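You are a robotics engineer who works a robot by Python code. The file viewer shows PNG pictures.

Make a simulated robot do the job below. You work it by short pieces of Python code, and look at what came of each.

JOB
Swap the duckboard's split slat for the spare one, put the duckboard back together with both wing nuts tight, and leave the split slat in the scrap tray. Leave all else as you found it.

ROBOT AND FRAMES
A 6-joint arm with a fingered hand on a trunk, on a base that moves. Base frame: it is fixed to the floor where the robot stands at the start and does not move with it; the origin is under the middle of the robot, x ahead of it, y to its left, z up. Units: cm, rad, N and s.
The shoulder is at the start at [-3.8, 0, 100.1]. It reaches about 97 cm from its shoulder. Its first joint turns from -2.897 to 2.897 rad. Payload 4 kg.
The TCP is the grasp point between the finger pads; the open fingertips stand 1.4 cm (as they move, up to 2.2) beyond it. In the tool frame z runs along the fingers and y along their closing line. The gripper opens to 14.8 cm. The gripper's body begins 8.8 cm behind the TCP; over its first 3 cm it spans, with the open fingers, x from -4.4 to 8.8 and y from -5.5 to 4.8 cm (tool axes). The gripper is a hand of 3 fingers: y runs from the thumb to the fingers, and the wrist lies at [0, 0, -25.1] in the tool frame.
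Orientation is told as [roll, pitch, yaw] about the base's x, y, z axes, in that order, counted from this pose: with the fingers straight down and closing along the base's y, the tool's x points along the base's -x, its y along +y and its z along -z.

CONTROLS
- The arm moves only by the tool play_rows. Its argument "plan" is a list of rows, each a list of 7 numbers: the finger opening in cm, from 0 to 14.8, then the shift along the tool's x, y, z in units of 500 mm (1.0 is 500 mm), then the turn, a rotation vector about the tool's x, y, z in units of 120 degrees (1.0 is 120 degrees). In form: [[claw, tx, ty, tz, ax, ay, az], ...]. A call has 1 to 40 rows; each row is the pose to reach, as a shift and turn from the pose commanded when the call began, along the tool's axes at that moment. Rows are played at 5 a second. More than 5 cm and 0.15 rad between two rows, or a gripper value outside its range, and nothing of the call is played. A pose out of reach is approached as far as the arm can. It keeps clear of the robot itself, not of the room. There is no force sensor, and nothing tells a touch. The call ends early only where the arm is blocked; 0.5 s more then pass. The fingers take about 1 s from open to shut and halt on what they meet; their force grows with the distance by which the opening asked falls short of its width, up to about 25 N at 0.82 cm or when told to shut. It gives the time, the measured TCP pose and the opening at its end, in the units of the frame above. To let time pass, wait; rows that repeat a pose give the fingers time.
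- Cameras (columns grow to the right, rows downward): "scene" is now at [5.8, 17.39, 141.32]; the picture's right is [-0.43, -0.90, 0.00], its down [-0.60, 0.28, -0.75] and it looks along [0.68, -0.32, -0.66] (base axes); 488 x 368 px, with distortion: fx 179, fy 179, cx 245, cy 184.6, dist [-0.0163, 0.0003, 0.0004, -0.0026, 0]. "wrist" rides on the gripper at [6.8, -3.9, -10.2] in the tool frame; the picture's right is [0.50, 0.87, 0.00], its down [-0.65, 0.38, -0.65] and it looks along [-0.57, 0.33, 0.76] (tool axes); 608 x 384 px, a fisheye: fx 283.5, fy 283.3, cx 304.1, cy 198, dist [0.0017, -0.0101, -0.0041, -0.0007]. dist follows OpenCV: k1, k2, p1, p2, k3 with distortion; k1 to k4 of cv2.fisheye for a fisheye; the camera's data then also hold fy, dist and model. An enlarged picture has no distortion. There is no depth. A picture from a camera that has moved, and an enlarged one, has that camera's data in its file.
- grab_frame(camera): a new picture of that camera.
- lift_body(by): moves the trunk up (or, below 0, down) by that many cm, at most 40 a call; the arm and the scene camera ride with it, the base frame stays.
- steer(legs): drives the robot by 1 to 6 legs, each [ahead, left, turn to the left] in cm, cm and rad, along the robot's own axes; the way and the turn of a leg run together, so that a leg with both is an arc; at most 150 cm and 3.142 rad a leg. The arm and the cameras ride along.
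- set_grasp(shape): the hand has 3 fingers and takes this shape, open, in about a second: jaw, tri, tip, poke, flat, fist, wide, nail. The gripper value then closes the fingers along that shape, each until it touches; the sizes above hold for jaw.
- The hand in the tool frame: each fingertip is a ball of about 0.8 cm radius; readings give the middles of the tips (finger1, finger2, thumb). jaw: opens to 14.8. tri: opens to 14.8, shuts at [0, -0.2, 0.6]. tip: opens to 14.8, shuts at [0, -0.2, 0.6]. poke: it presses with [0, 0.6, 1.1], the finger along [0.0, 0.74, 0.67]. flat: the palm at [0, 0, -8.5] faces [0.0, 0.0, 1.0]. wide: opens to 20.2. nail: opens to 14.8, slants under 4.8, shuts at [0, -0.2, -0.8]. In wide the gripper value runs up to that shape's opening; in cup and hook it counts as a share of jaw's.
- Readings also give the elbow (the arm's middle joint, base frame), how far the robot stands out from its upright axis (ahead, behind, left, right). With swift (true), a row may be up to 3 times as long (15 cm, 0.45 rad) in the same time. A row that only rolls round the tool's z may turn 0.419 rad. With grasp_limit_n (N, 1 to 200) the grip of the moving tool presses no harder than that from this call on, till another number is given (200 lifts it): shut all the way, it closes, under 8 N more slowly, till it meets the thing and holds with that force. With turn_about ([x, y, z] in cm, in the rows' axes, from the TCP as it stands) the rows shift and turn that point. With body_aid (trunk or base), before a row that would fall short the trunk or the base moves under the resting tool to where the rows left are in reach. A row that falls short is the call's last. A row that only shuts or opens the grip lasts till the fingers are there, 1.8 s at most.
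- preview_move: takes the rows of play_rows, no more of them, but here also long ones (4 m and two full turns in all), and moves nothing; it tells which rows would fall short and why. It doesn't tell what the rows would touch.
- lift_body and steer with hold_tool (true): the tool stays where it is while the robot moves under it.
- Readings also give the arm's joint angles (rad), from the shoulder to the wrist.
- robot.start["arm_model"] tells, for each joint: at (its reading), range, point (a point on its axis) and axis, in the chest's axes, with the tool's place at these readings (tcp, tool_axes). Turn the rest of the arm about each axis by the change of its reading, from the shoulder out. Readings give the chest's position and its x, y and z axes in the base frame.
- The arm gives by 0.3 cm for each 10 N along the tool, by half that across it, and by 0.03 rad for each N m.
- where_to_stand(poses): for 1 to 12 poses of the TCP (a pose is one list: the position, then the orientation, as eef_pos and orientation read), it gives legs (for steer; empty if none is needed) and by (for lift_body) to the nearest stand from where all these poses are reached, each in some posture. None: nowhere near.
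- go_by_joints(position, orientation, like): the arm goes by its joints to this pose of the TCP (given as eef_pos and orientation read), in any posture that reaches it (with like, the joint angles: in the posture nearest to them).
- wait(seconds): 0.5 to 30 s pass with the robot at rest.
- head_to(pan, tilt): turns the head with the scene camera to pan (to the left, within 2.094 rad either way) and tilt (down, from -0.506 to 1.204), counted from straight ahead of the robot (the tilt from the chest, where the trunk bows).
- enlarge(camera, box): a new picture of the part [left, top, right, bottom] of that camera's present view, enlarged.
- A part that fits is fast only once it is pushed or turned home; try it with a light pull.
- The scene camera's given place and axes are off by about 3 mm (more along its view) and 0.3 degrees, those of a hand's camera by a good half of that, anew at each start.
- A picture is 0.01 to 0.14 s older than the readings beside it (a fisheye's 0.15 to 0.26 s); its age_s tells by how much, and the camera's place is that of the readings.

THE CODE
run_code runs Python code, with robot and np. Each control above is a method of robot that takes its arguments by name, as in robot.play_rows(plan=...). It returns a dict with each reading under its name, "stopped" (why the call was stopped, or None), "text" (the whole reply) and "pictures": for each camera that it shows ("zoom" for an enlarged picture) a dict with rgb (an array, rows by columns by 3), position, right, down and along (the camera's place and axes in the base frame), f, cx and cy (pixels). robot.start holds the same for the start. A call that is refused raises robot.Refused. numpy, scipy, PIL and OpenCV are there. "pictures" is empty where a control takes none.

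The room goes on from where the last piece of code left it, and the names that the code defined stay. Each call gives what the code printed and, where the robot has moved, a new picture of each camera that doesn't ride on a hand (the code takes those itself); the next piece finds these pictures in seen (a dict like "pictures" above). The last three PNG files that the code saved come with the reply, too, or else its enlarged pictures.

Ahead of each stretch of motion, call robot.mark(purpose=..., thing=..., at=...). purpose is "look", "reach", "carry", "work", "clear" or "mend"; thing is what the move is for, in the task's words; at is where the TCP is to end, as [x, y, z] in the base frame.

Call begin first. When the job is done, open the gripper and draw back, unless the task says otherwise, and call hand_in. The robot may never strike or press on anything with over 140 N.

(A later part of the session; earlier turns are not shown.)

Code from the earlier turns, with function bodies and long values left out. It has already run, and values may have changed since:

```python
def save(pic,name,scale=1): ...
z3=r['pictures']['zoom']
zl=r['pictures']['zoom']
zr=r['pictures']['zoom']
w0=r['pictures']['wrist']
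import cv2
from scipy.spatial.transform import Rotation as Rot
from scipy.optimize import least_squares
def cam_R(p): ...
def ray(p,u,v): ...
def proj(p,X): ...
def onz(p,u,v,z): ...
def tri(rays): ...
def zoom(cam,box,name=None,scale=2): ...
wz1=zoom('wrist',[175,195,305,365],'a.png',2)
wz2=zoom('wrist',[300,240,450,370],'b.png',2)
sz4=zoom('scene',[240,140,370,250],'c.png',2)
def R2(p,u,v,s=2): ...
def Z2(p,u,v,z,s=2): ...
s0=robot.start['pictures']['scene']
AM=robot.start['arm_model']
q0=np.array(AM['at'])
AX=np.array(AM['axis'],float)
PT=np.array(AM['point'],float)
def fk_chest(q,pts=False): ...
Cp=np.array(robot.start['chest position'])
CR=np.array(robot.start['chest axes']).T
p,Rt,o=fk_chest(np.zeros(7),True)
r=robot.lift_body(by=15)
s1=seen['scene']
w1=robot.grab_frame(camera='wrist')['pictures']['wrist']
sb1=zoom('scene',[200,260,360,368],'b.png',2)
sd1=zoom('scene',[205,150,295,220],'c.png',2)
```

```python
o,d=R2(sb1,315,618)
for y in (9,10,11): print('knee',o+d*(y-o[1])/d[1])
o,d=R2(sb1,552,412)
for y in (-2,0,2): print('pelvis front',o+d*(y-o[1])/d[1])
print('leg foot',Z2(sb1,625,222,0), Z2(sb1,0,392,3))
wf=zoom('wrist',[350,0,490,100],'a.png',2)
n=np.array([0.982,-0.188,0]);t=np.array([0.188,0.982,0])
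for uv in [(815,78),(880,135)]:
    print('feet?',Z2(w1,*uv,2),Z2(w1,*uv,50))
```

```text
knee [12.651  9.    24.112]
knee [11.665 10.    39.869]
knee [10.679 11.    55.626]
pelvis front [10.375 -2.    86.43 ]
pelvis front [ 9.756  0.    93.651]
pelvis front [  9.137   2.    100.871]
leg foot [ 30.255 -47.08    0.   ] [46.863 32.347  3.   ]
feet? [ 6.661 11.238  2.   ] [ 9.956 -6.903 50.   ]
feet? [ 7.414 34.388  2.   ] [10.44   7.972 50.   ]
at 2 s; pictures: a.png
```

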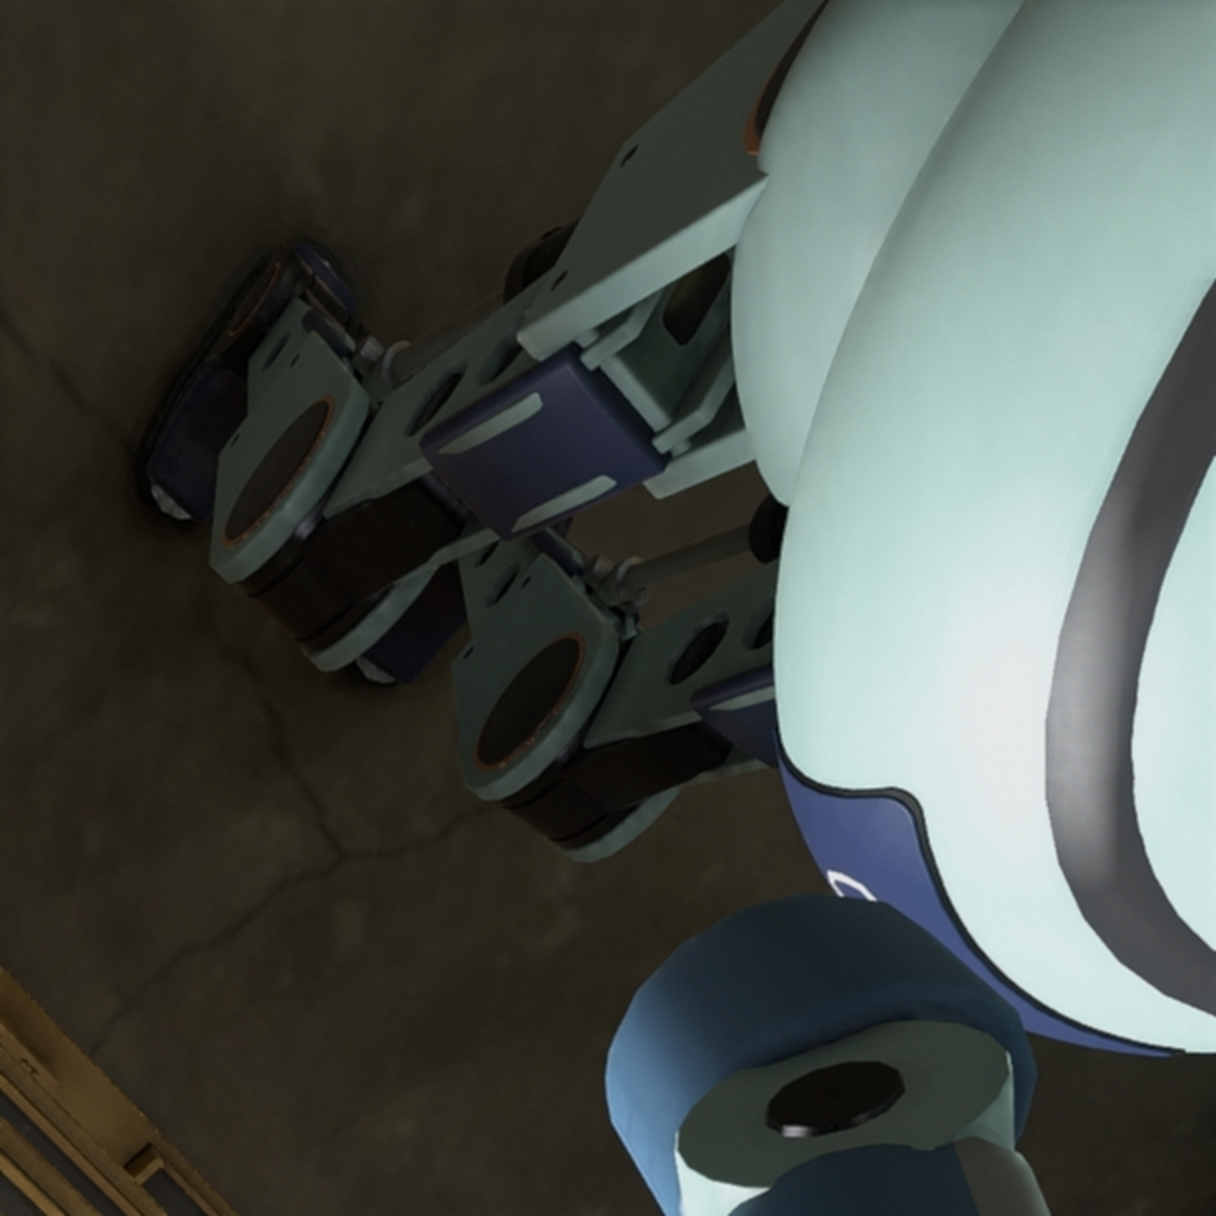

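```python
robot.mark(purpose='reach',thing='right wing nut',at=[70,-28,108])
r=robot.steer(legs=[[19.2,12.3,-0.189]]);print(r['text']);st=r
```

```text
clock: 8.3
eef_pos: [31.27, -30.95, 126.03]
orientation: [0.001, -0.005, -0.123]
gripper_width: 14.76
shape: jaw
fingertips: [[7.09, 4.02, 0.6], [-7.03, 4.12, 0.61], [0.05, -8.15, 0.67]]
joint angles: [1.047, 0.068, 0.0, 1.583, 0.091, 1.44, -2.627]
elbow: [17.78, 1.14, 151.71]
trunk travel left (down, up): [-29.9, 1.8]
robot x, y, heading: [13.08, 7.3, -0.119]
stands out: [31.1, 26.0, 36.1, 44.6]
chest position: [8.49, 7.85, 115.54]
chest axes: [[0.9875, -0.1218, -0.1], [0.1224, 0.9925, 0.0], [0.0992, -0.0122, 0.995]]
head pan, tilt: [-0.443, 0.719]
stopped in leg 1: the robot was blocked (the scanner: something stands in the base's way); the commanded pose is now the measured one
at 8 s; pictures: scene
```

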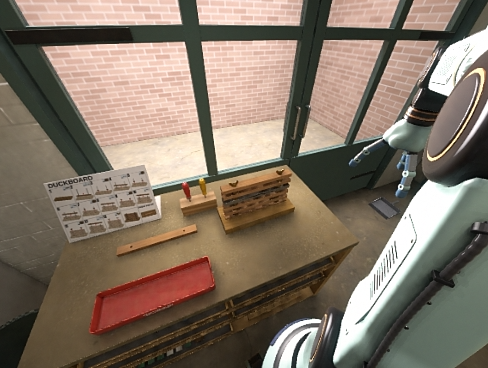

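```python
R0=np.diag([-1.,1,-1])
def Rof(o): return Rot.from_euler('xyz',o).as_matrix()@R0
def Ryaw(y): return Rof([0,0,y])
def eul(R): return Rot.from_matrix(R@R0.T).as_euler('xyz')
class S: pass
def setst(r):
    global st
    st=r; S.p=np.array(r['eef_pos'],float); S.R=Rof(r['orientation']); S.q=np.array(r['joint angles'])
setst(st); S.cp=S.p.copy(); S.cR=S.R.copy(); S.claw=14.8
def row(p,R,c,p0=None,Rr=None,prev=None):
    p0=S.cp if p0 is None else p0; Rr=S.cR if Rr is None else Rr
    rv=Rot.from_matrix(Rr.T@R).as_rotvec()
    if prev is not None:
        a=np.linalg.norm(rv)
        ax=rv/a if a>1e-6 else prev/max(np.linalg.norm(prev),1e-9)
        c_=[ax*(a+2*np.pi*k) for k in (-2,-1,0,1,2)]
        rv=min(c_,key=lambda v:np.linalg.norm(v-prev))
    return [float(c),*(Rr.T@(np.array(p)-p0)/50.).tolist(),*(rv/(2*np.pi/3)).tolist()],rv
def prev(poses):
    rows=[];pv=np.zeros(3)
    for p,y in poses:
        r_,pv=row(p,Ryaw(y),5,prev=pv);rows.append(r_)
    print(robot.preview_move(plan=rows)['text'])
prev([([50,-30,118],-0.9),([70,-28.2,108],-1.76),([70,-28.2,102.5],-1.76)])
prev([([50,-30,118],-0.9),([74.4,-4.5,108],-1.76),([74.4,-4.5,102.5],-1.76)])
s2=seen['scene']
sd2=zoom('scene',[212,160,302,235],'a.png',2)
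w2=robot.grab_frame(camera='wrist')['pictures']['wrist'];save(w2,'b.png',2)
print({k:v for k,v in sd2.items() if k!='rgb'})
```

```text
every row is in reach
fingertips at the last pose, as now bent (base frame): [[75.3, -21.9, 101.8], [72.7, -35.8, 101.8], [61.9, -26.5, 101.8]]
every row is in reach
fingertips at the last pose, as now bent (base frame): [[79.7, 1.8, 101.8], [77.1, -12.1, 101.8], [66.3, -2.8, 101.8]]
{'position': array([ 19.72,  23.95, 156.48]), 'right': array([-0.536, -0.845,  0.   ]), 'down': array([-0.557,  0.353, -0.752]), 'along': array([ 0.635, -0.403, -0.659]), 'f': 884.9, 'cx': 183.8, 'cy': 122.2, 'age_s': 0.023}
at 8 s; pictures: scene, a.png, b.png
```

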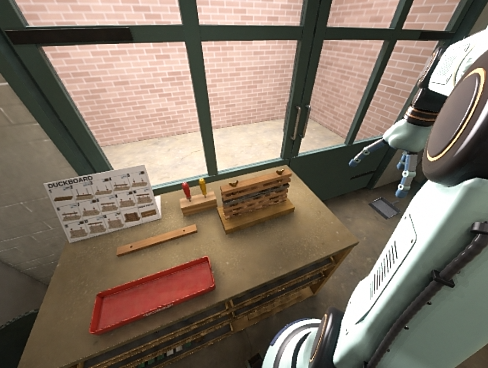

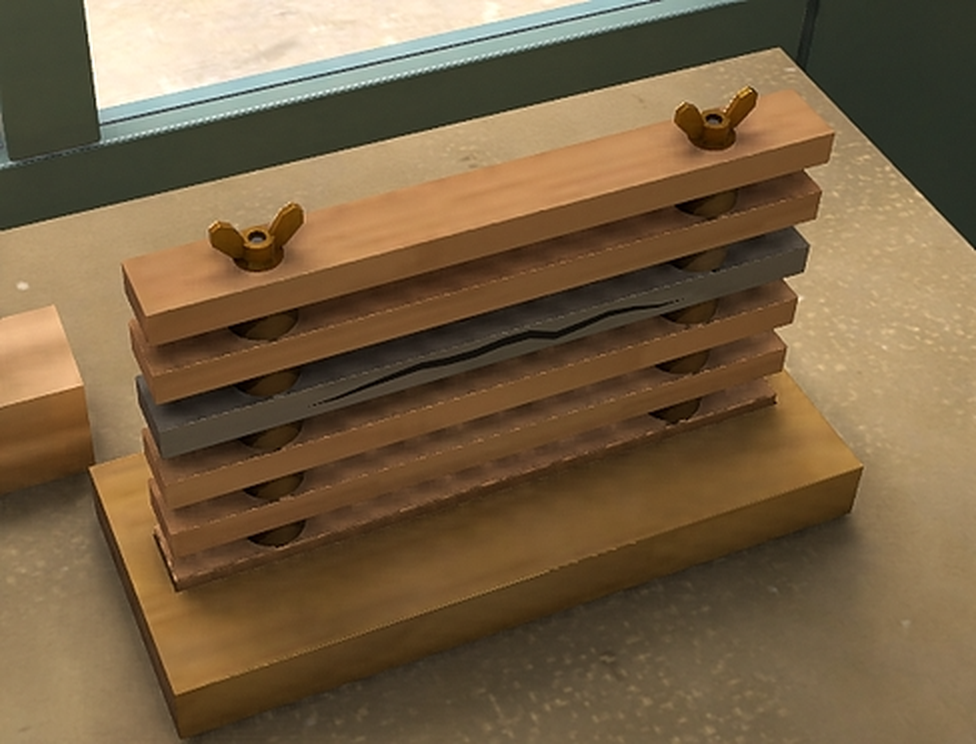

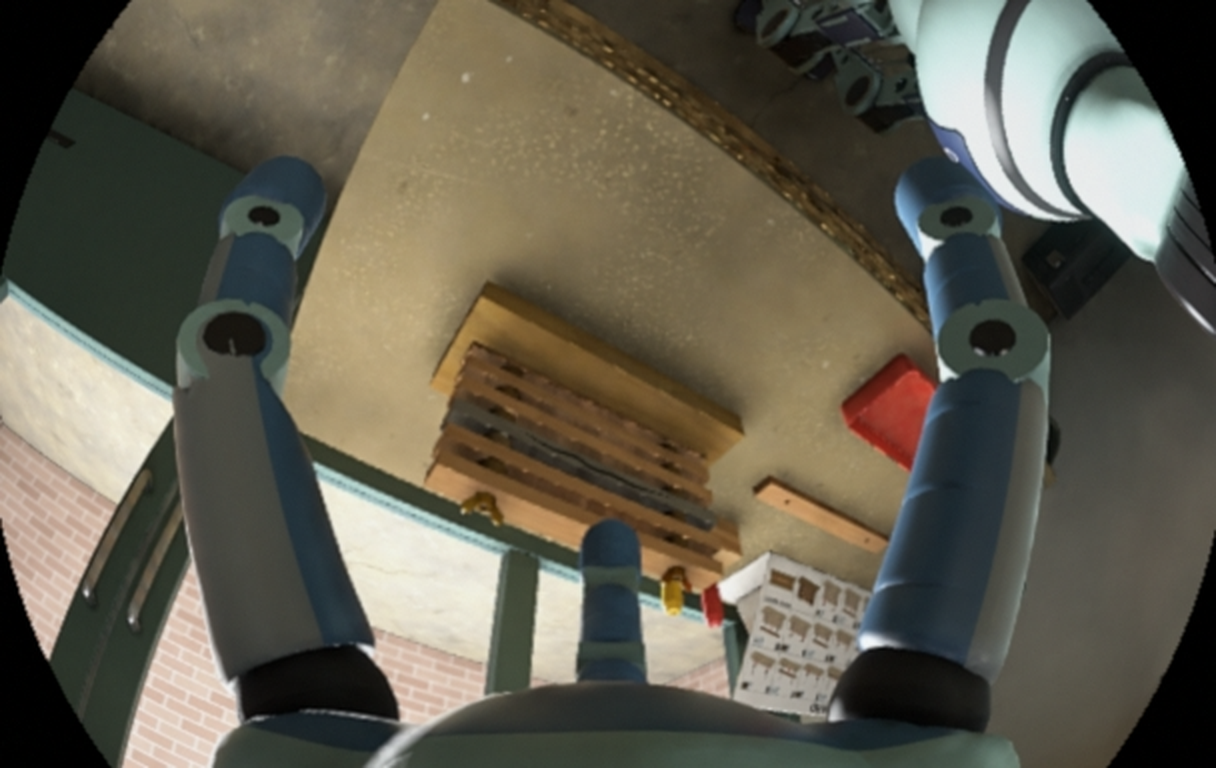

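```python
from scipy.interpolate import PchipInterpolator
S.yaw=float(eul(S.cR)[2]); S.tilt=np.array(eul(S.cR)[:2])
LOG=[]
def play(poses,**kw):
    """poses: list of (p, yaw, claw[, tilt]) absolute; plays them in calls of <=40 rows"""
    r=None
    for i in range(0,len(poses),40):
        ch=poses[i:i+40];rows=[];pv=np.zeros(3)
        for e in ch:
            tl=e[3] if len(e)>3 else (0,0)
            Rm=Rof([tl[0],tl[1],0])@R0.T@Ryaw(e[1])
            r_,pv=row(e[0],Rm,min(14.8,max(0,e[2])),prev=pv);rows.append(r_)
        r=robot.play_rows(plan=rows,**kw);setst(r)
        S.cp=np.array(ch[-1][0],float);S.cR=Rm;S.yaw=ch[-1][1];S.claw=ch[-1][2];S.tilt=np.array(tl,float)
        LOG.append((r['clock'],S.cp.copy(),S.yaw,S.claw,S.p.copy(),r['orientation'],r['gripper_width'],r['fingertips']))
        if r['stopped']:
            print('STOPPED:',r['stopped']);print(r['text']);break
    return r
def rep():
    e=Rot.from_matrix(S.R@S.cR.T).as_rotvec()
    print(f"t={st['clock']} cmd {S.cp} yaw {np.degrees(S.yaw):.1f} | err {S.p-S.cp} rot {e} | w {st['gripper_width']} tips {st['fingertips']} q {st['joint angles']}")
def path(wps,v=4.0,w=0.145,acc=1.6,vend=None):
    """wps: list of (p,yaw,claw); smooth path from the commanded pose, eased at both ends"""
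    K=[np.r_[S.cp,S.yaw,S.claw,S.tilt]]+[np.r_[np.array(e[0],float),e[1],e[2],(e[3] if len(e)>3 else (0,0))] for e in wps]
    K=np.array(K)
    def cost(d): return np.maximum(np.maximum(np.linalg.norm(d[:,:3],axis=1)/v,np.sqrt(d[:,3]**2+d[:,5]**2+d[:,6]**2)/w),np.abs(d[:,4])/3.0)
    u=np.r_[0,np.cumsum(np.sqrt(np.maximum(cost(np.diff(K,axis=0)),1e-3)))]
    f=PchipInterpolator(u,K);D=f(np.linspace(0,u[-1],1500))
    s=np.r_[0,np.cumsum(cost(np.diff(D,axis=0))+1e-9)];L=s[-1]
    N=max(2,int(np.ceil(L+acc)));ta=min(acc,N/2);vm=L/(N-ta)
    tt=np.arange(1,N+1.)
    ss=np.where(tt<ta,.5*vm*tt**2/ta,np.where(tt>N-ta,L-.5*vm*(N-tt)**2/ta,vm*(tt-ta/2)))
    Q=np.stack([np.interp(ss,s,D[:,k]) for k in range(7)],1);Q[-1]=K[-1]
    return [(x[:3],x[3],x[4],x[5:7]) for x in Q]
def go(wps,v=4.0,w=0.145,acc=1.6,**kw):
    r=play(path(wps,v,w,acc),**kw);rep();return r
def wpic(name=None,scale=2):
    p=robot.grab_frame(camera='wrist')['pictures']['wrist']
    if name: save(p,name,scale)
    return p
def zoomat(cam,X,half,name=None,scale=2,base=None):
    base=base or robot.grab_frame(camera=cam)['pictures'][cam]
    u,v=proj(base,X)[0];H,W=base['rgb'].shape[:2]
    hy=half*(H/W if cam=='scene' else 1)
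    z=zoom(cam,[max(0,u-half),max(0,v-hy),min(W,u+half),min(H,v+hy)],name,scale)
    z['tp']=S.p.copy();z['tR']=S.R.copy();z['cam']=cam
    return z
d2r=np.pi/180
robot.mark(purpose='reach',thing='right wing nut',at=[70,-28.2,103])
go([([62,-28.7,114],-103*d2r,8)])
wa=wpic('a.png');za=zoomat('wrist',[70,-28.2,102.9],55,'b.png',1.5,wa)
```

```text
t=11.7 cmd [ 62.  -28.7 114. ] yaw -103.0 | err [-0.14  0.2  -0.17] rot [ 0.002 -0.    -0.   ] | w 7.92 tips [[4.13, 2.46, 0.64], [-4.08, 2.39, 0.61], [0.04, -4.81, 0.61]] q [0.518, 0.62, 0.0, 1.038, 0.052, 1.398, -0.422]
at 12 s; pictures: scene, a.png, b.png
```

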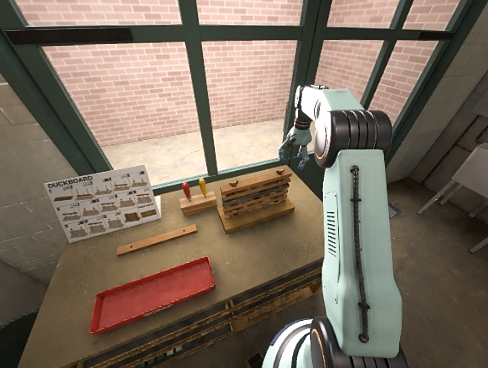

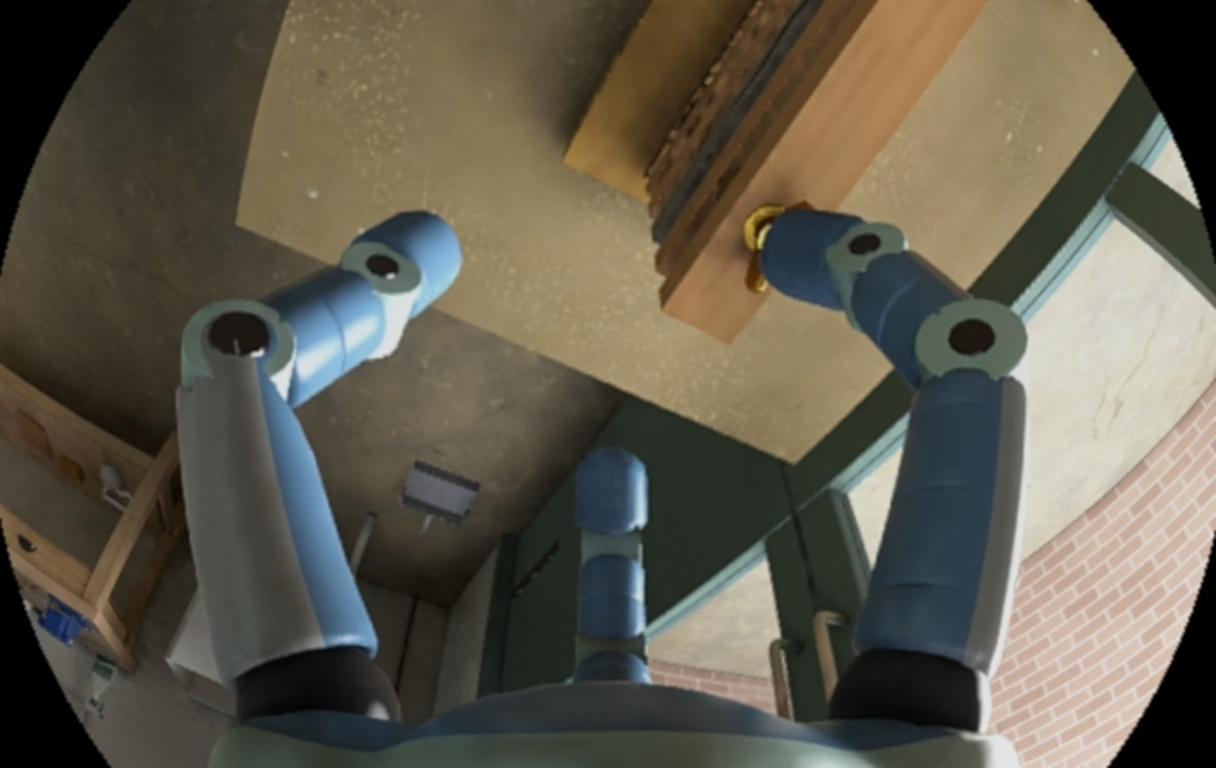

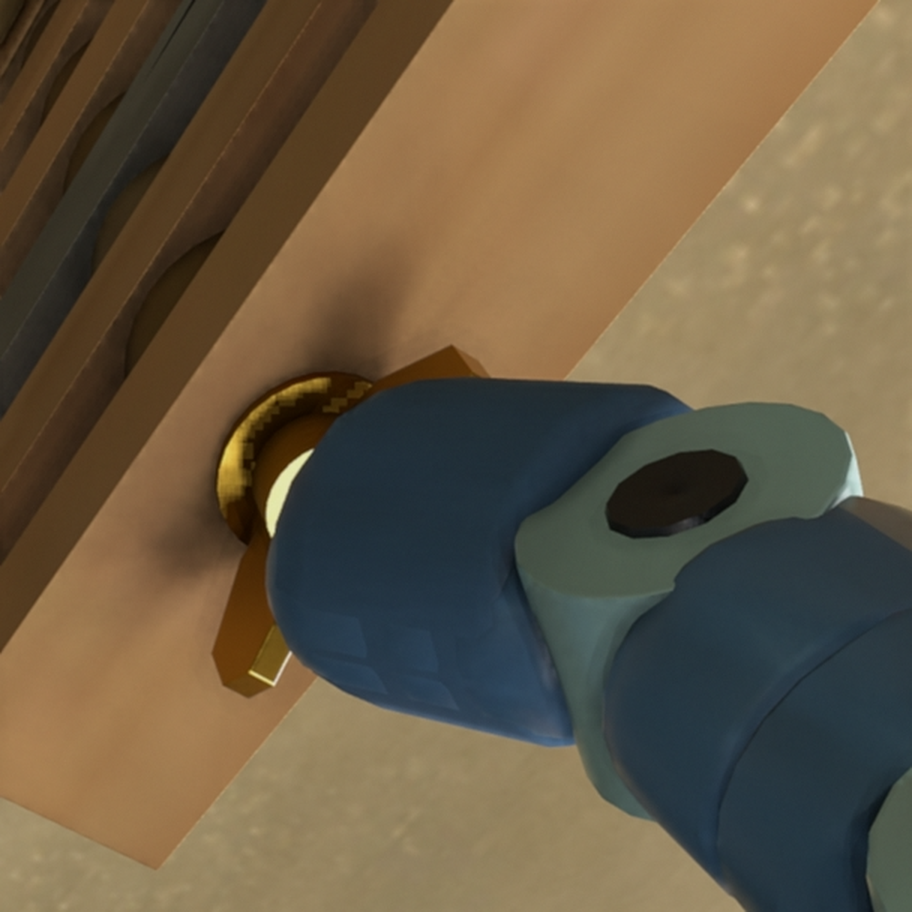

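```python
za2=zoomat('wrist',[66.7,-33.6,99],65,'c.png',1.5,wa)
go([([70,-28.2,108],-283*d2r,5.5)])
wb=wpic('a.png');zb=zoomat('wrist',[70,-28.2,102.9],55,'b.png',1.5,wb)
```

```text
t=16.7 cmd [ 70.  -28.2 108. ] yaw -283.0 | err [ 0.05  0.17 -0.08] rot [0.001 0.003 0.   ] | w 5.45 tips [[3.1, 1.74, 0.6], [-3.1, 1.78, 0.65], [-0.09, -3.61, 0.55]] q [0.435, 0.918, 0.0, 0.641, 0.04, 1.494, 2.81]
at 17 s; pictures: scene, c.png, a.png, b.png
```

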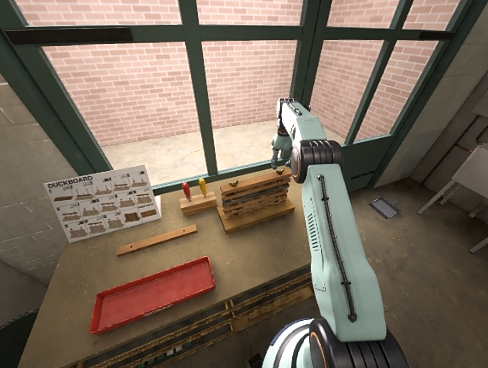

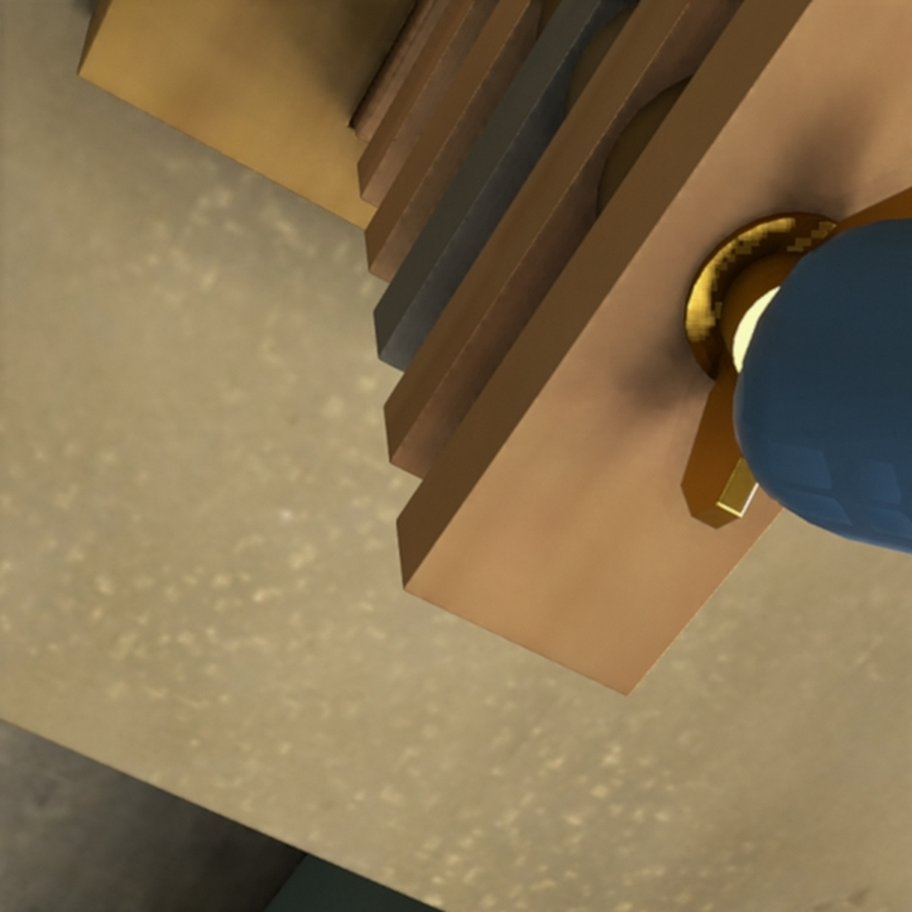

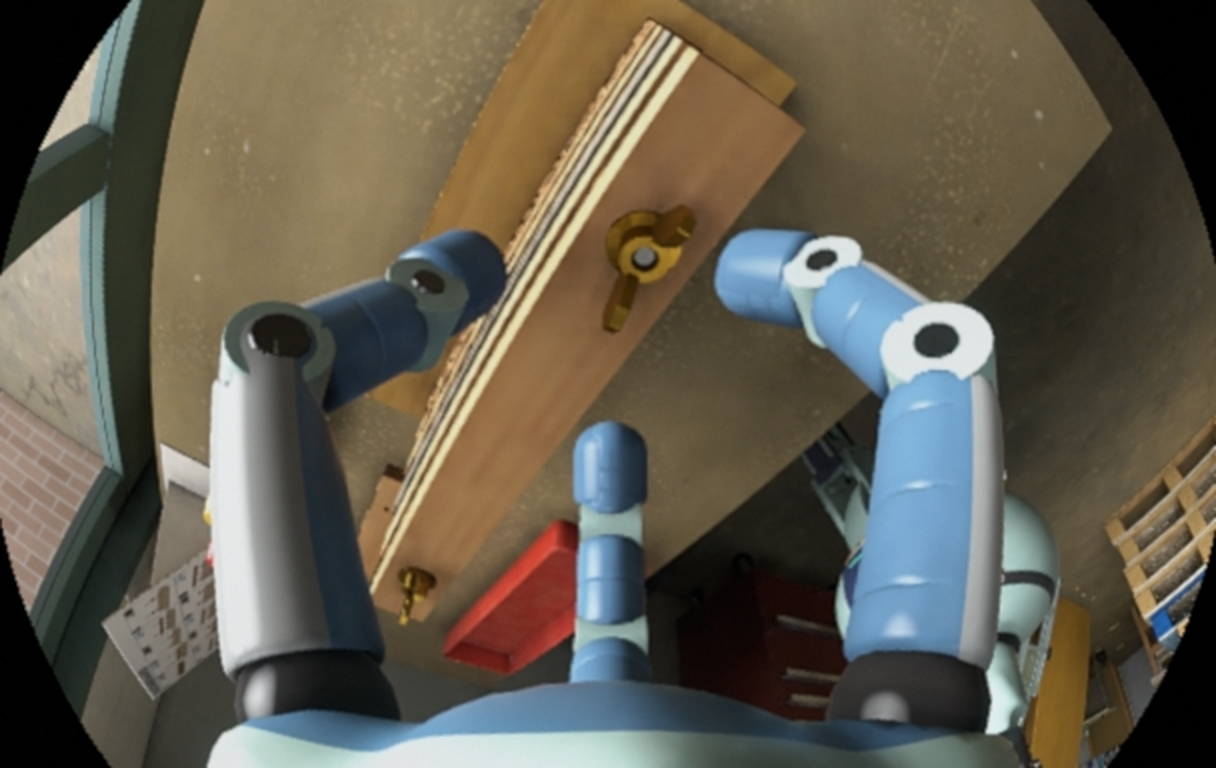

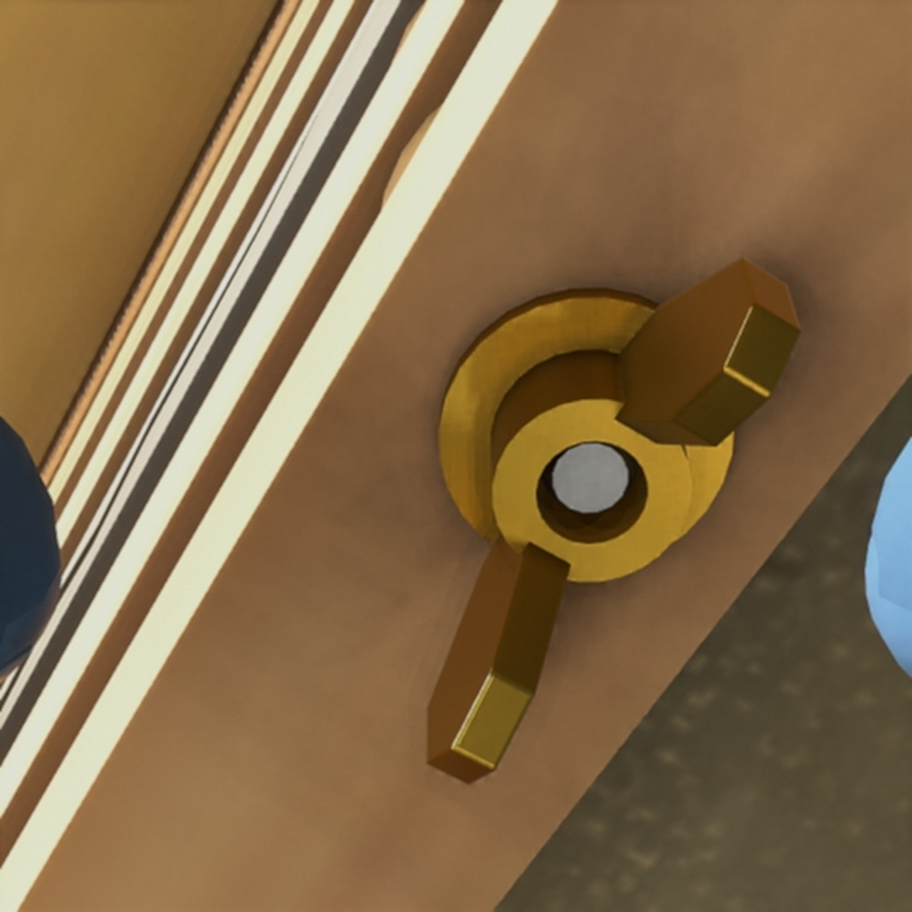

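```python
zb2=zoom('wrist',[305,0,415,90],'a.png',1.5)
zb3=zoom('wrist',[170,255,250,335],'b.png',1.5)
for z in (zb2,zb3): z['tp']=S.p.copy();z['tR']=S.R.copy();z['cam']='wrist'
sd3=zoomat('scene',[71,-20,103],45,'c.png',2)
for z in (za,za2,zb,zb2): print(z['position'],z['tR'].T@(z['position']-z['tp']), (cam_R(z)@z['tR']).ravel(), z['f'],z['cx'],z['cy'])
print(repr(wb['position']),repr(wb['right']),repr(zb['right'].tolist()), st['eef_pos'],st['orientation'])
```

```text
[ 59.62 -21.1  124.14] [  6.726  -3.849 -10.297] [ 0.5    0.866 -0.    -0.656  0.378 -0.654 -0.566  0.327  0.757] 1231.3 -165.8 692.6
[ 59.62 -21.1  124.14] [  6.726  -3.849 -10.297] [ 0.5    0.866 -0.    -0.656  0.378 -0.654 -0.566  0.327  0.757] 1194.9 155.8 573.0
[ 72.35 -35.61 118.17] [  6.869  -3.915 -10.262] [ 0.499  0.867 -0.001 -0.656  0.377 -0.653 -0.566  0.326  0.757] 1428.5 298.8 678.4
[ 72.35 -35.61 118.17] [  6.869  -3.915 -10.262] [ 0.499  0.867 -0.001 -0.656  0.377 -0.653 -0.566  0.326  0.757] 1202.6 -3.3 1089.7
array([ 72.35, -35.61, 118.17]) array([-0.957, -0.291,  0.003]) [-0.9567, -0.2909, 0.0033] [70.05, -28.03, 107.92] [0.003, 0.0, 1.344]
at 17 s; pictures: a.png, b.png, c.png
```

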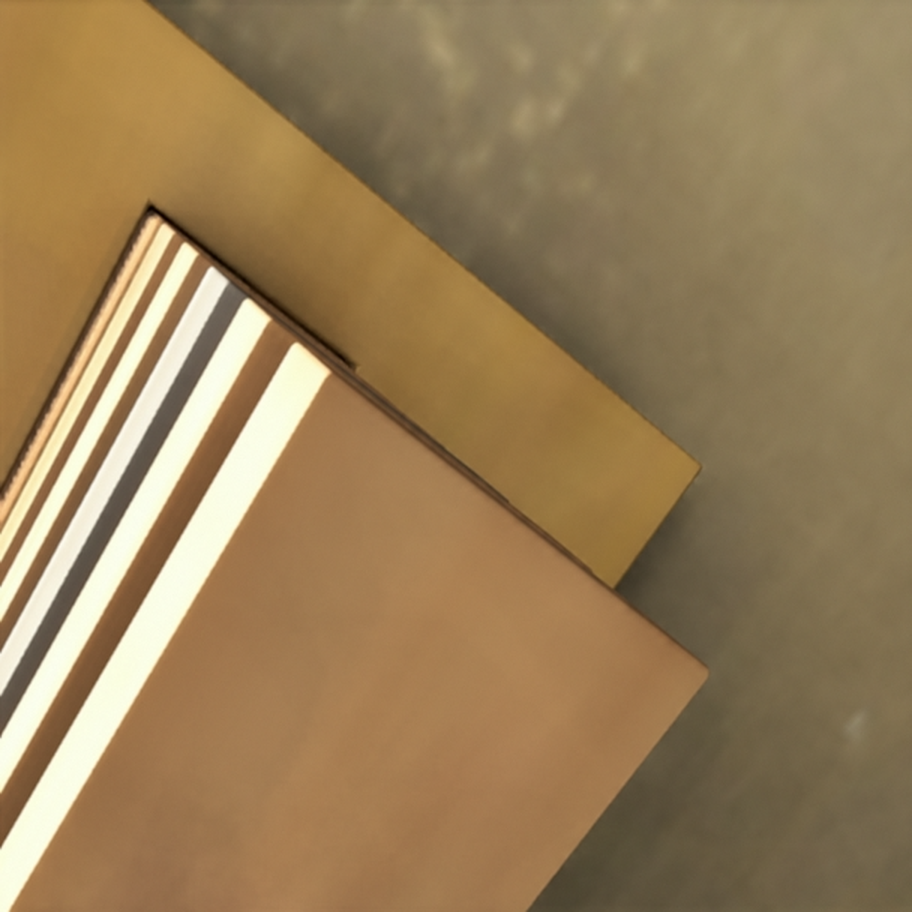

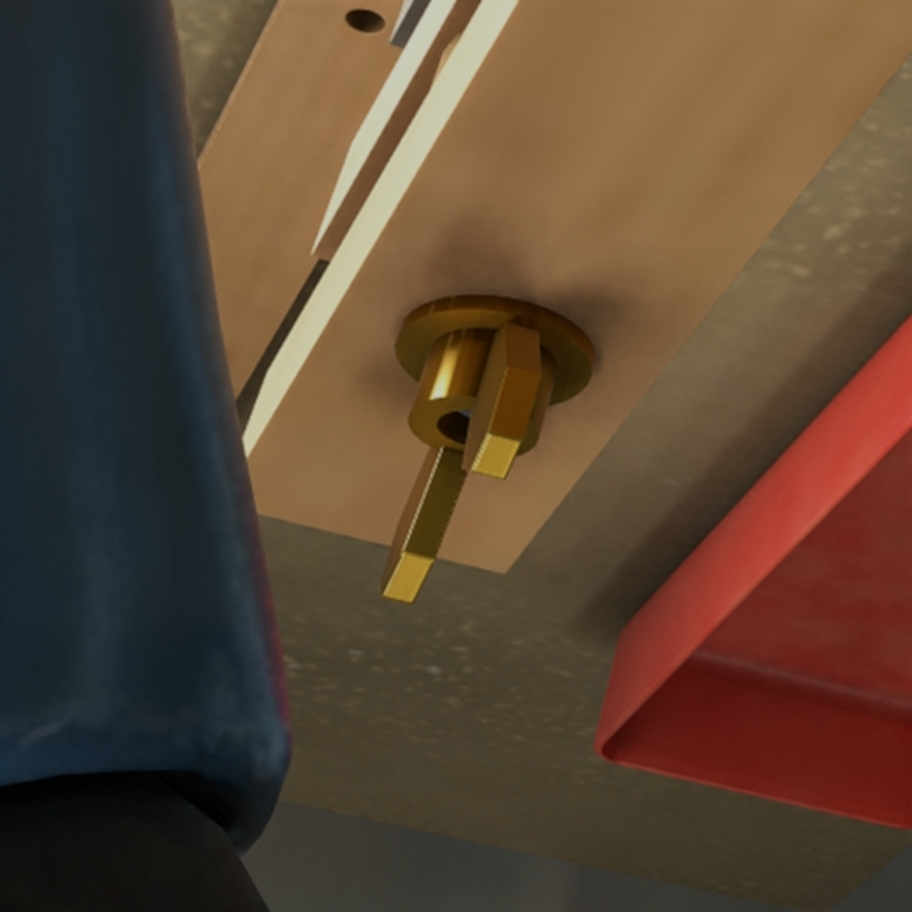

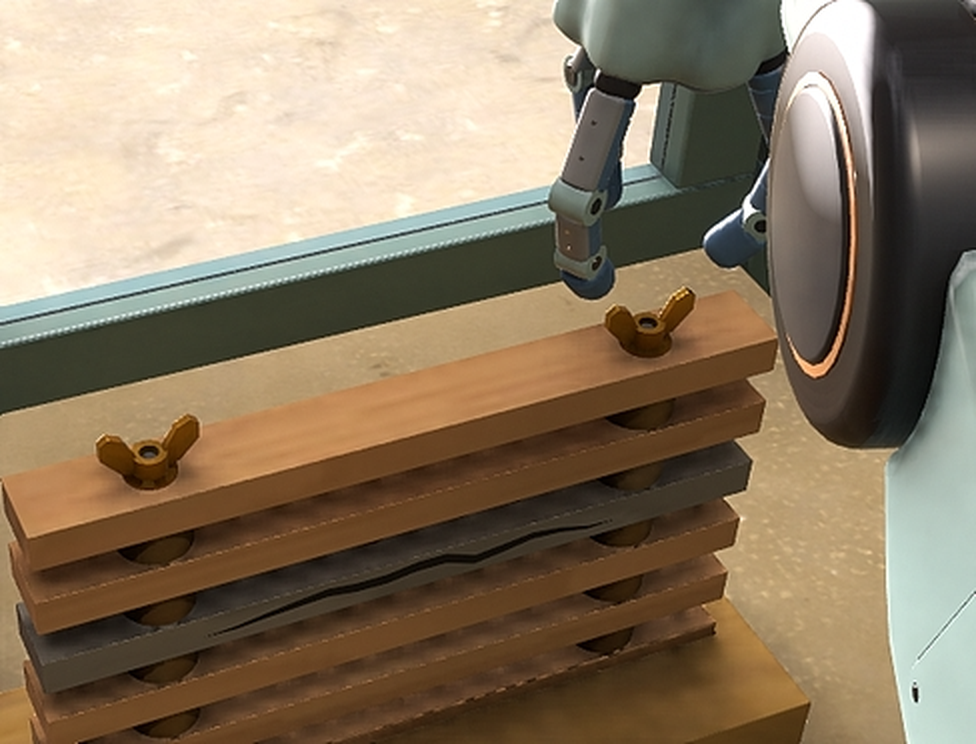

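```python
def px(u,v,s): return ((u+.5)/s-.5,(v+.5)/s-.5)
for z in (zl,zr,z3,sd1,sd2,sd3,sz4,s0,s1,s2): z['cam']='scene'
for z in (wz1,wz2,w0,w1,w2,wa,wb): z['cam']='wrist'
OBS={
'A':[(zr,652,133,2),(wz1,346,819,2),(sd1,821,157,2),(sd2,834,132,2),(za2,404,589,1.5),(zb2,709,674,1.5)],
'B':[(zr,612,89,2),(sd1,791,114,2),(sd2,792,89,2),(za2,628,695,1.5),(zb2,330,373,1.5)],
'jigFR':[(zr,681,586,2),(wz1,560,153,2),(sd1,851,512,2),(sd2,863,466,2),(za2,78,73,1.5),(zb2,701,467,1.5)],
'nutR':[(zr,502,101,2),(wz1,496,938,2),(sd1,697,133,2),(sd2,714,118,2),(zb,592,492,1.5)],
'nutL':[(zl,433,94,2),(sd1,218,208,2),(sd2,258,236,2),(zb3,474,426,1.5)],
'FL':[(zl,285,165,2),(sd1,100,273,2),(sd2,144,316,2),(zb3,508,573,1.5)],
'BL':[(zl,276,114,2),(sd1,89,221,2),(sd2,121,262,2)],
'jigFL':[(zl,316,662,2),(wz2,343,368,2),(sd1,120,656,2),(sd2,176,694,2)],
'spR':[(z3,305,228,1),(wz2,468,540,2),(zb3,365,20,1.5)],
'spL':[(z3,100,262,1),(wz2,753,678,2)],
'Abot':[(zr,646,174,2),(wz1,368,750,2),(za2,397,521,1.5),(sd2,830,160,2)],
's2':[(zr,638,214,2),(wz1,388,686,2),(za2,390,462,1.5),(sd2,822,189,2)],
's3':[(zr,624,292,2),(wz1,428,568,2),(za2,379,359,1.5),(sd2,810,245,2)],
's4':[(zr,612,366,2),(wz1,463,462,2),(za2,369,271,1.5),(sd2,798,295,2)],
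'jigFRb':[(zr,668,649,2),(wz1,586,77,2),(sd1,841,560,2),(sd2,852,512,2)],
'jigFLb':[(zl,327,726,2),(wz2,331,283,2),(sd1,130,704,2),(sd2,185,738,2)],
'wingR':[(zr,547,65,2),(wz1,423,972,2),(zb,762,353,1.5),(sd2,746,89,2)],
'wingL':[(zr,459,77,2),(wz1,537,1003,2),(zb,492,722,1.5),(sd2,684,104,2)],
}
CAL={'scene':np.zeros(6),'wrist':np.zeros(6)}
def fix(p,cal=None):
    c=(cal or CAL)[p['cam']];Rc=cam_R(p);q={k:v for k,v in p.items()}
    q['position']=np.array(p['position'])+Rc.T@c[:3]
    Rn=Rot.from_rotvec(c[3:]).as_matrix()@Rc
    q['right'],q['down'],q['along']=Rn
    return q
def BA(OBS):
    names=list(OBS)
    X0=np.array([tri([R2(*o) for o in OBS[k]])[0] for k in names])
    def res(x,det=False):
        cal={'scene':x[:6],'wrist':x[6:12]};X=x[12:].reshape(-1,3);out=[]
        for k,Xk in zip(names,X):
            for p,u,v,s in OBS[k]:
                e=(proj(fix(p,cal),Xk)[0]-px(u,v,s))
                dist=np.linalg.norm(Xk-p['position'])
                sig=np.hypot(0.7,0.02/dist*p['f'])*(2.5 if k.startswith('wing') else 1)
                out+=list(e/sig)
                if det: print(k,p['cam'],e.round(1),end=' ; ')
            if det: print()
        out+=list(x[:6]/np.array([.3,.3,.5,.005,.005,.005]))+list(x[6:12]/np.array([.17,.17,.28,.003,.003,.003]))
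        return np.array(out)
    s=least_squares(res,np.r_[np.zeros(12),X0.ravel()],loss='soft_l1')
    res(s.x,True)
    cov=np.linalg.inv(s.jac.T@s.jac);sd=np.sqrt(np.diag(cov))
    CAL['scene']=s.x[:6];CAL['wrist']=s.x[6:12]
    print('scene',s.x[:3],np.degrees(s.x[3:6]),'sd',sd[:3]);print('wrist',s.x[6:9],np.degrees(s.x[9:12]),'sd',sd[6:9])
    X=dict(zip(names,s.x[12:].reshape(-1,3)))
    for i,k in enumerate(names): print(k,X[k],sd[12+3*i:15+3*i])
    return X
X=BA(OBS)
```

```text
A scene [-0.5  0.9] ; A wrist [0.5 1.2] ; A scene [0.5 0.3] ; A scene [ 0.7 -0.4] ; A wrist [ 2.7 -1. ] ; A wrist [ 1.3 -0.9] ; 
B scene [0.8 2.2] ; B scene [1.  0.7] ; B scene [ 1.3 -0.4] ; B wrist [-0.7  1.7] ; B wrist [-11.4   1.1] ; 
jigFR scene [-1.1 -0.3] ; jigFR wrist [1.7 0.2] ; jigFR scene [-0.  -1.2] ; jigFR scene [ 0. -1.] ; jigFR wrist [-2.8 -2.8] ; jigFR wrist [ -0.1 -15. ] ; 
nutR scene [-0.6  2.5] ; nutR wrist [-2.3  0.1] ; nutR scene [0.6 0.7] ; nutR scene [ 0.2 -0.3] ; nutR wrist [-0.3  0.7] ; 
nutL scene [-1.2 -1.4] ; nutL scene [-0.1 -4.1] ; nutL scene [-3.3 -5.4] ; nutL wrist [ 1.8 -1. ] ; 
FL scene [-0.4 -3. ] ; FL scene [-0.6 -6.5] ; FL scene [-2.5 -8.2] ; FL wrist [ 2.3 -1.1] ; 
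BL scene [-1.5  0.4] ; BL scene [0.1 0.2] ; BL scene [ 1.  -1.4] ; 
jigFL scene [-0.1  1.8] ; jigFL wrist [-0.3  1.6] ; jigFL scene [1.2 0.5] ; jigFL scene [-0.4 -0.3] ; 
spR scene [-6.9 -0.4] ; spR wrist [-13.6  -0.3] ; spR wrist [0.3 0.1] ; 
spL scene [0.1 3.4] ; spL wrist [-0.3  0.8] ; 
Abot scene [-0.4  1.4] ; Abot wrist [0.1 0.4] ; Abot wrist [-0.1  0.6] ; Abot scene [-0.1  0.4] ; 
s2 scene [0.1 1.3] ; s2 wrist [0.3 0.2] ; s2 wrist [0.3 0.3] ; s2 scene [ 0.7 -0.1] ; 
s3 scene [0.2 0.7] ; s3 wrist [-0.4  0.2] ; s3 wrist [ 0.2 -0.5] ; s3 scene [ 0.4 -0.9] ; 
s4 scene [-0.3  0.3] ; s4 wrist [-0.6  0.2] ; s4 wrist [ 0.  -0.3] ; s4 scene [0.5 0.1] ; 
jigFRb scene [-0.6  0. ] ; jigFRb wrist [ 0.7 -1. ] ; jigFRb scene [ 0.7 -1. ] ; jigFRb scene [-0.  -1.4] ; 
jigFLb scene [0.4 1.9] ; jigFLb wrist [-0.2  3. ] ; jigFLb scene [0.8 0.5] ; jigFLb scene [-1.5 -0.3] ; 
wingR scene [1.1 3.1] ; wingR wrist [-2.8 -0.5] ; wingR wrist [-2.7  3.5] ; wingR scene [ 3.2 -0.4] ; 
wingL scene [3.6 2.3] ; wingL wrist [-3.9 -1.7] ; wingL wrist [-3.8  7.5] ; wingL scene [ 2.2 -0. ] ; 
scene [-0.349  0.221 -1.148] [ 0.108 -0.377 -0.667] sd [0.324 0.295 0.264]
wrist [-0.224 -0.002 -0.12 ] [ 0.137  0.073 -0.012] sd [0.069 0.139 0.164]
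A [ 65.875 -33.747 102.013] [0.035 0.024 0.233]
B [ 69.777 -34.653 101.945] [0.043 0.031 0.246]
jigFR [ 59.705 -34.476  82.132] [0.074 0.087 0.232]
nutR [ 69.206 -28.429 103.003] [0.04  0.039 0.232]
nutL [ 75.043  -4.887 102.801] [0.058 0.107 0.226]
FL [ 74.507   1.443 101.69 ] [0.082 0.127 0.232]
BL [ 76.506   1.142 102.53 ] [0.5   0.191 0.395]
jigFL [67.653  4.978 81.971] [0.127 0.103 0.299]
spR [82.936 23.128 78.289] [0.082 0.242 0.299]
spL [84.877 46.11  79.835] [0.312 0.33  0.389]
Abot [ 65.86  -33.793 100.085] [0.039 0.039 0.233]
s2 [ 65.892 -33.797  98.189] [0.041 0.037 0.234]
s3 [ 65.946 -33.787  94.379] [0.041 0.039 0.237]
s4 [ 65.981 -33.774  90.555] [0.042 0.04  0.241]
jigFRb [ 59.665 -34.521  78.257] [0.113 0.088 0.27 ]
jigFLb [67.612  4.945 78.124] [0.141 0.111 0.33 ]
wingR [ 68.749 -30.326 104.328] [0.072 0.072 0.243]
wingL [ 69.589 -26.857 104.253] [0.09  0.136 0.253]
at 17 s; pictures: none, as the robot has not moved
```

```python
print([z['age_s'] for z in (wa,za,za2,wb,zb,zb2,zb3)])
zb_=zoomat('wrist',[70,-28.2,102.9],55,None,1.5,wb)
g=lambda z:cv2.cvtColor(np.asarray(z['rgb']).astype(np.uint8),cv2.COLOR_RGB2GRAY).astype(np.float32)
print(cv2.phaseCorrelate(g(zb),g(zb_)),zb_['position'],zb['position'],zb_['age_s'])
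r=robot.wait(seconds=0.5);setst(r);rep()
zb_=zoomat('wrist',[70,-28.2,102.9],55,'a.png',1.5,wb)
print(cv2.phaseCorrelate(g(zb),g(zb_)),zb_['position'],zb_['right'],zb_['age_s'])
zb3_=zoom('wrist',[170,255,250,335],'b.png',1.5)
print(cv2.phaseCorrelate(g(zb3),g(zb3_)))
```

```text
[0.248, 0.248, 0.248, 0.23, 0.23, 0.23, 0.23]
((0.49981639323777927, 0.4998636510927099), 0.98041902328125) [ 72.35 -35.61 118.17] [ 72.35 -35.61 118.17] 0.23
t=17.2 cmd [ 70.  -28.2 108. ] yaw -283.0 | err [ 0.03  0.18 -0.08] rot [0.001 0.003 0.001] | w 5.45 tips [[3.1, 1.74, 0.6], [-3.1, 1.78, 0.65], [-0.09, -3.61, 0.55]] q [0.435, 0.918, 0.0, 0.642, 0.04, 1.494, 2.808]
((0.2690252053977247, 0.5445216508659314), 0.2095384680078125) [ 72.35 -35.59 118.17] [-0.956 -0.293  0.003] 0.242
((0.48471491778622067, 0.4822692877436907), 0.12064541953125)
at 17 s; pictures: scene, a.png, b.png
```

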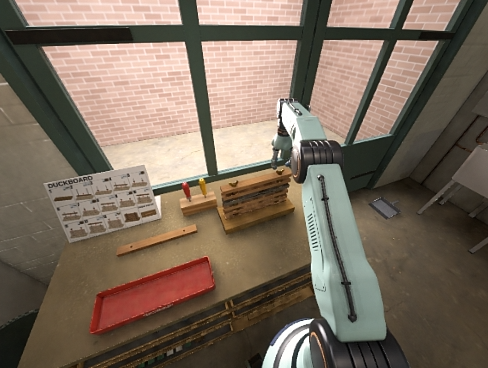

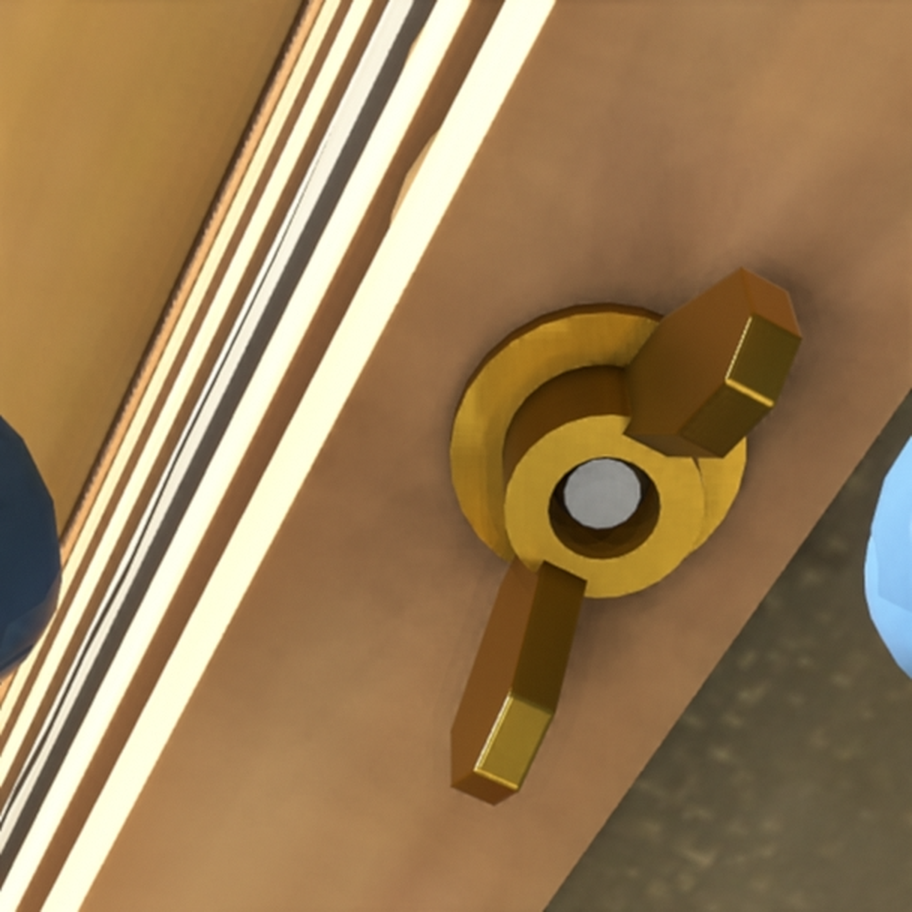

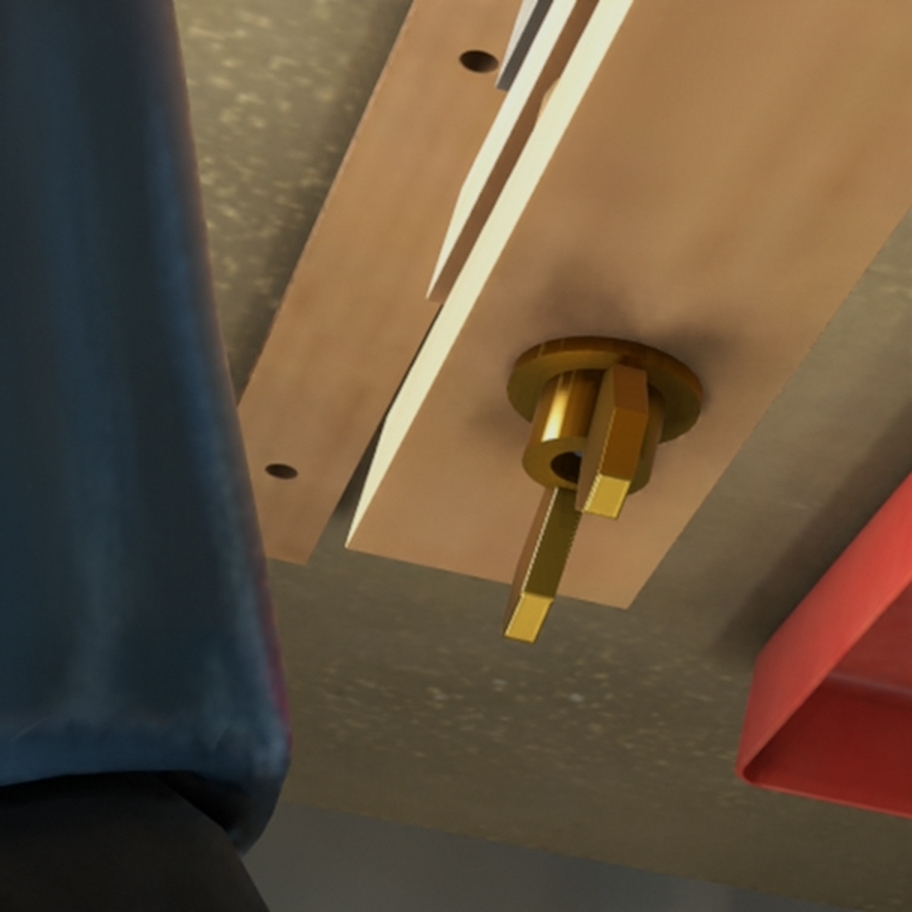

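```python
zb2=zoom('wrist',[305,0,415,90],'a.png',1.5)
zb4=zoom('wrist',[480,10,580,110],'b.png',1.5)
zb3=zb3_;zb=zb_
for z in (zb2,zb3,zb4): z['tp']=S.p.copy();z['tR']=S.R.copy();z['cam']='wrist'
sd4=zoomat('scene',[80,34,80],48,'c.png',2)
```

```text
at 17 s; pictures: a.png, b.png, c.png
```

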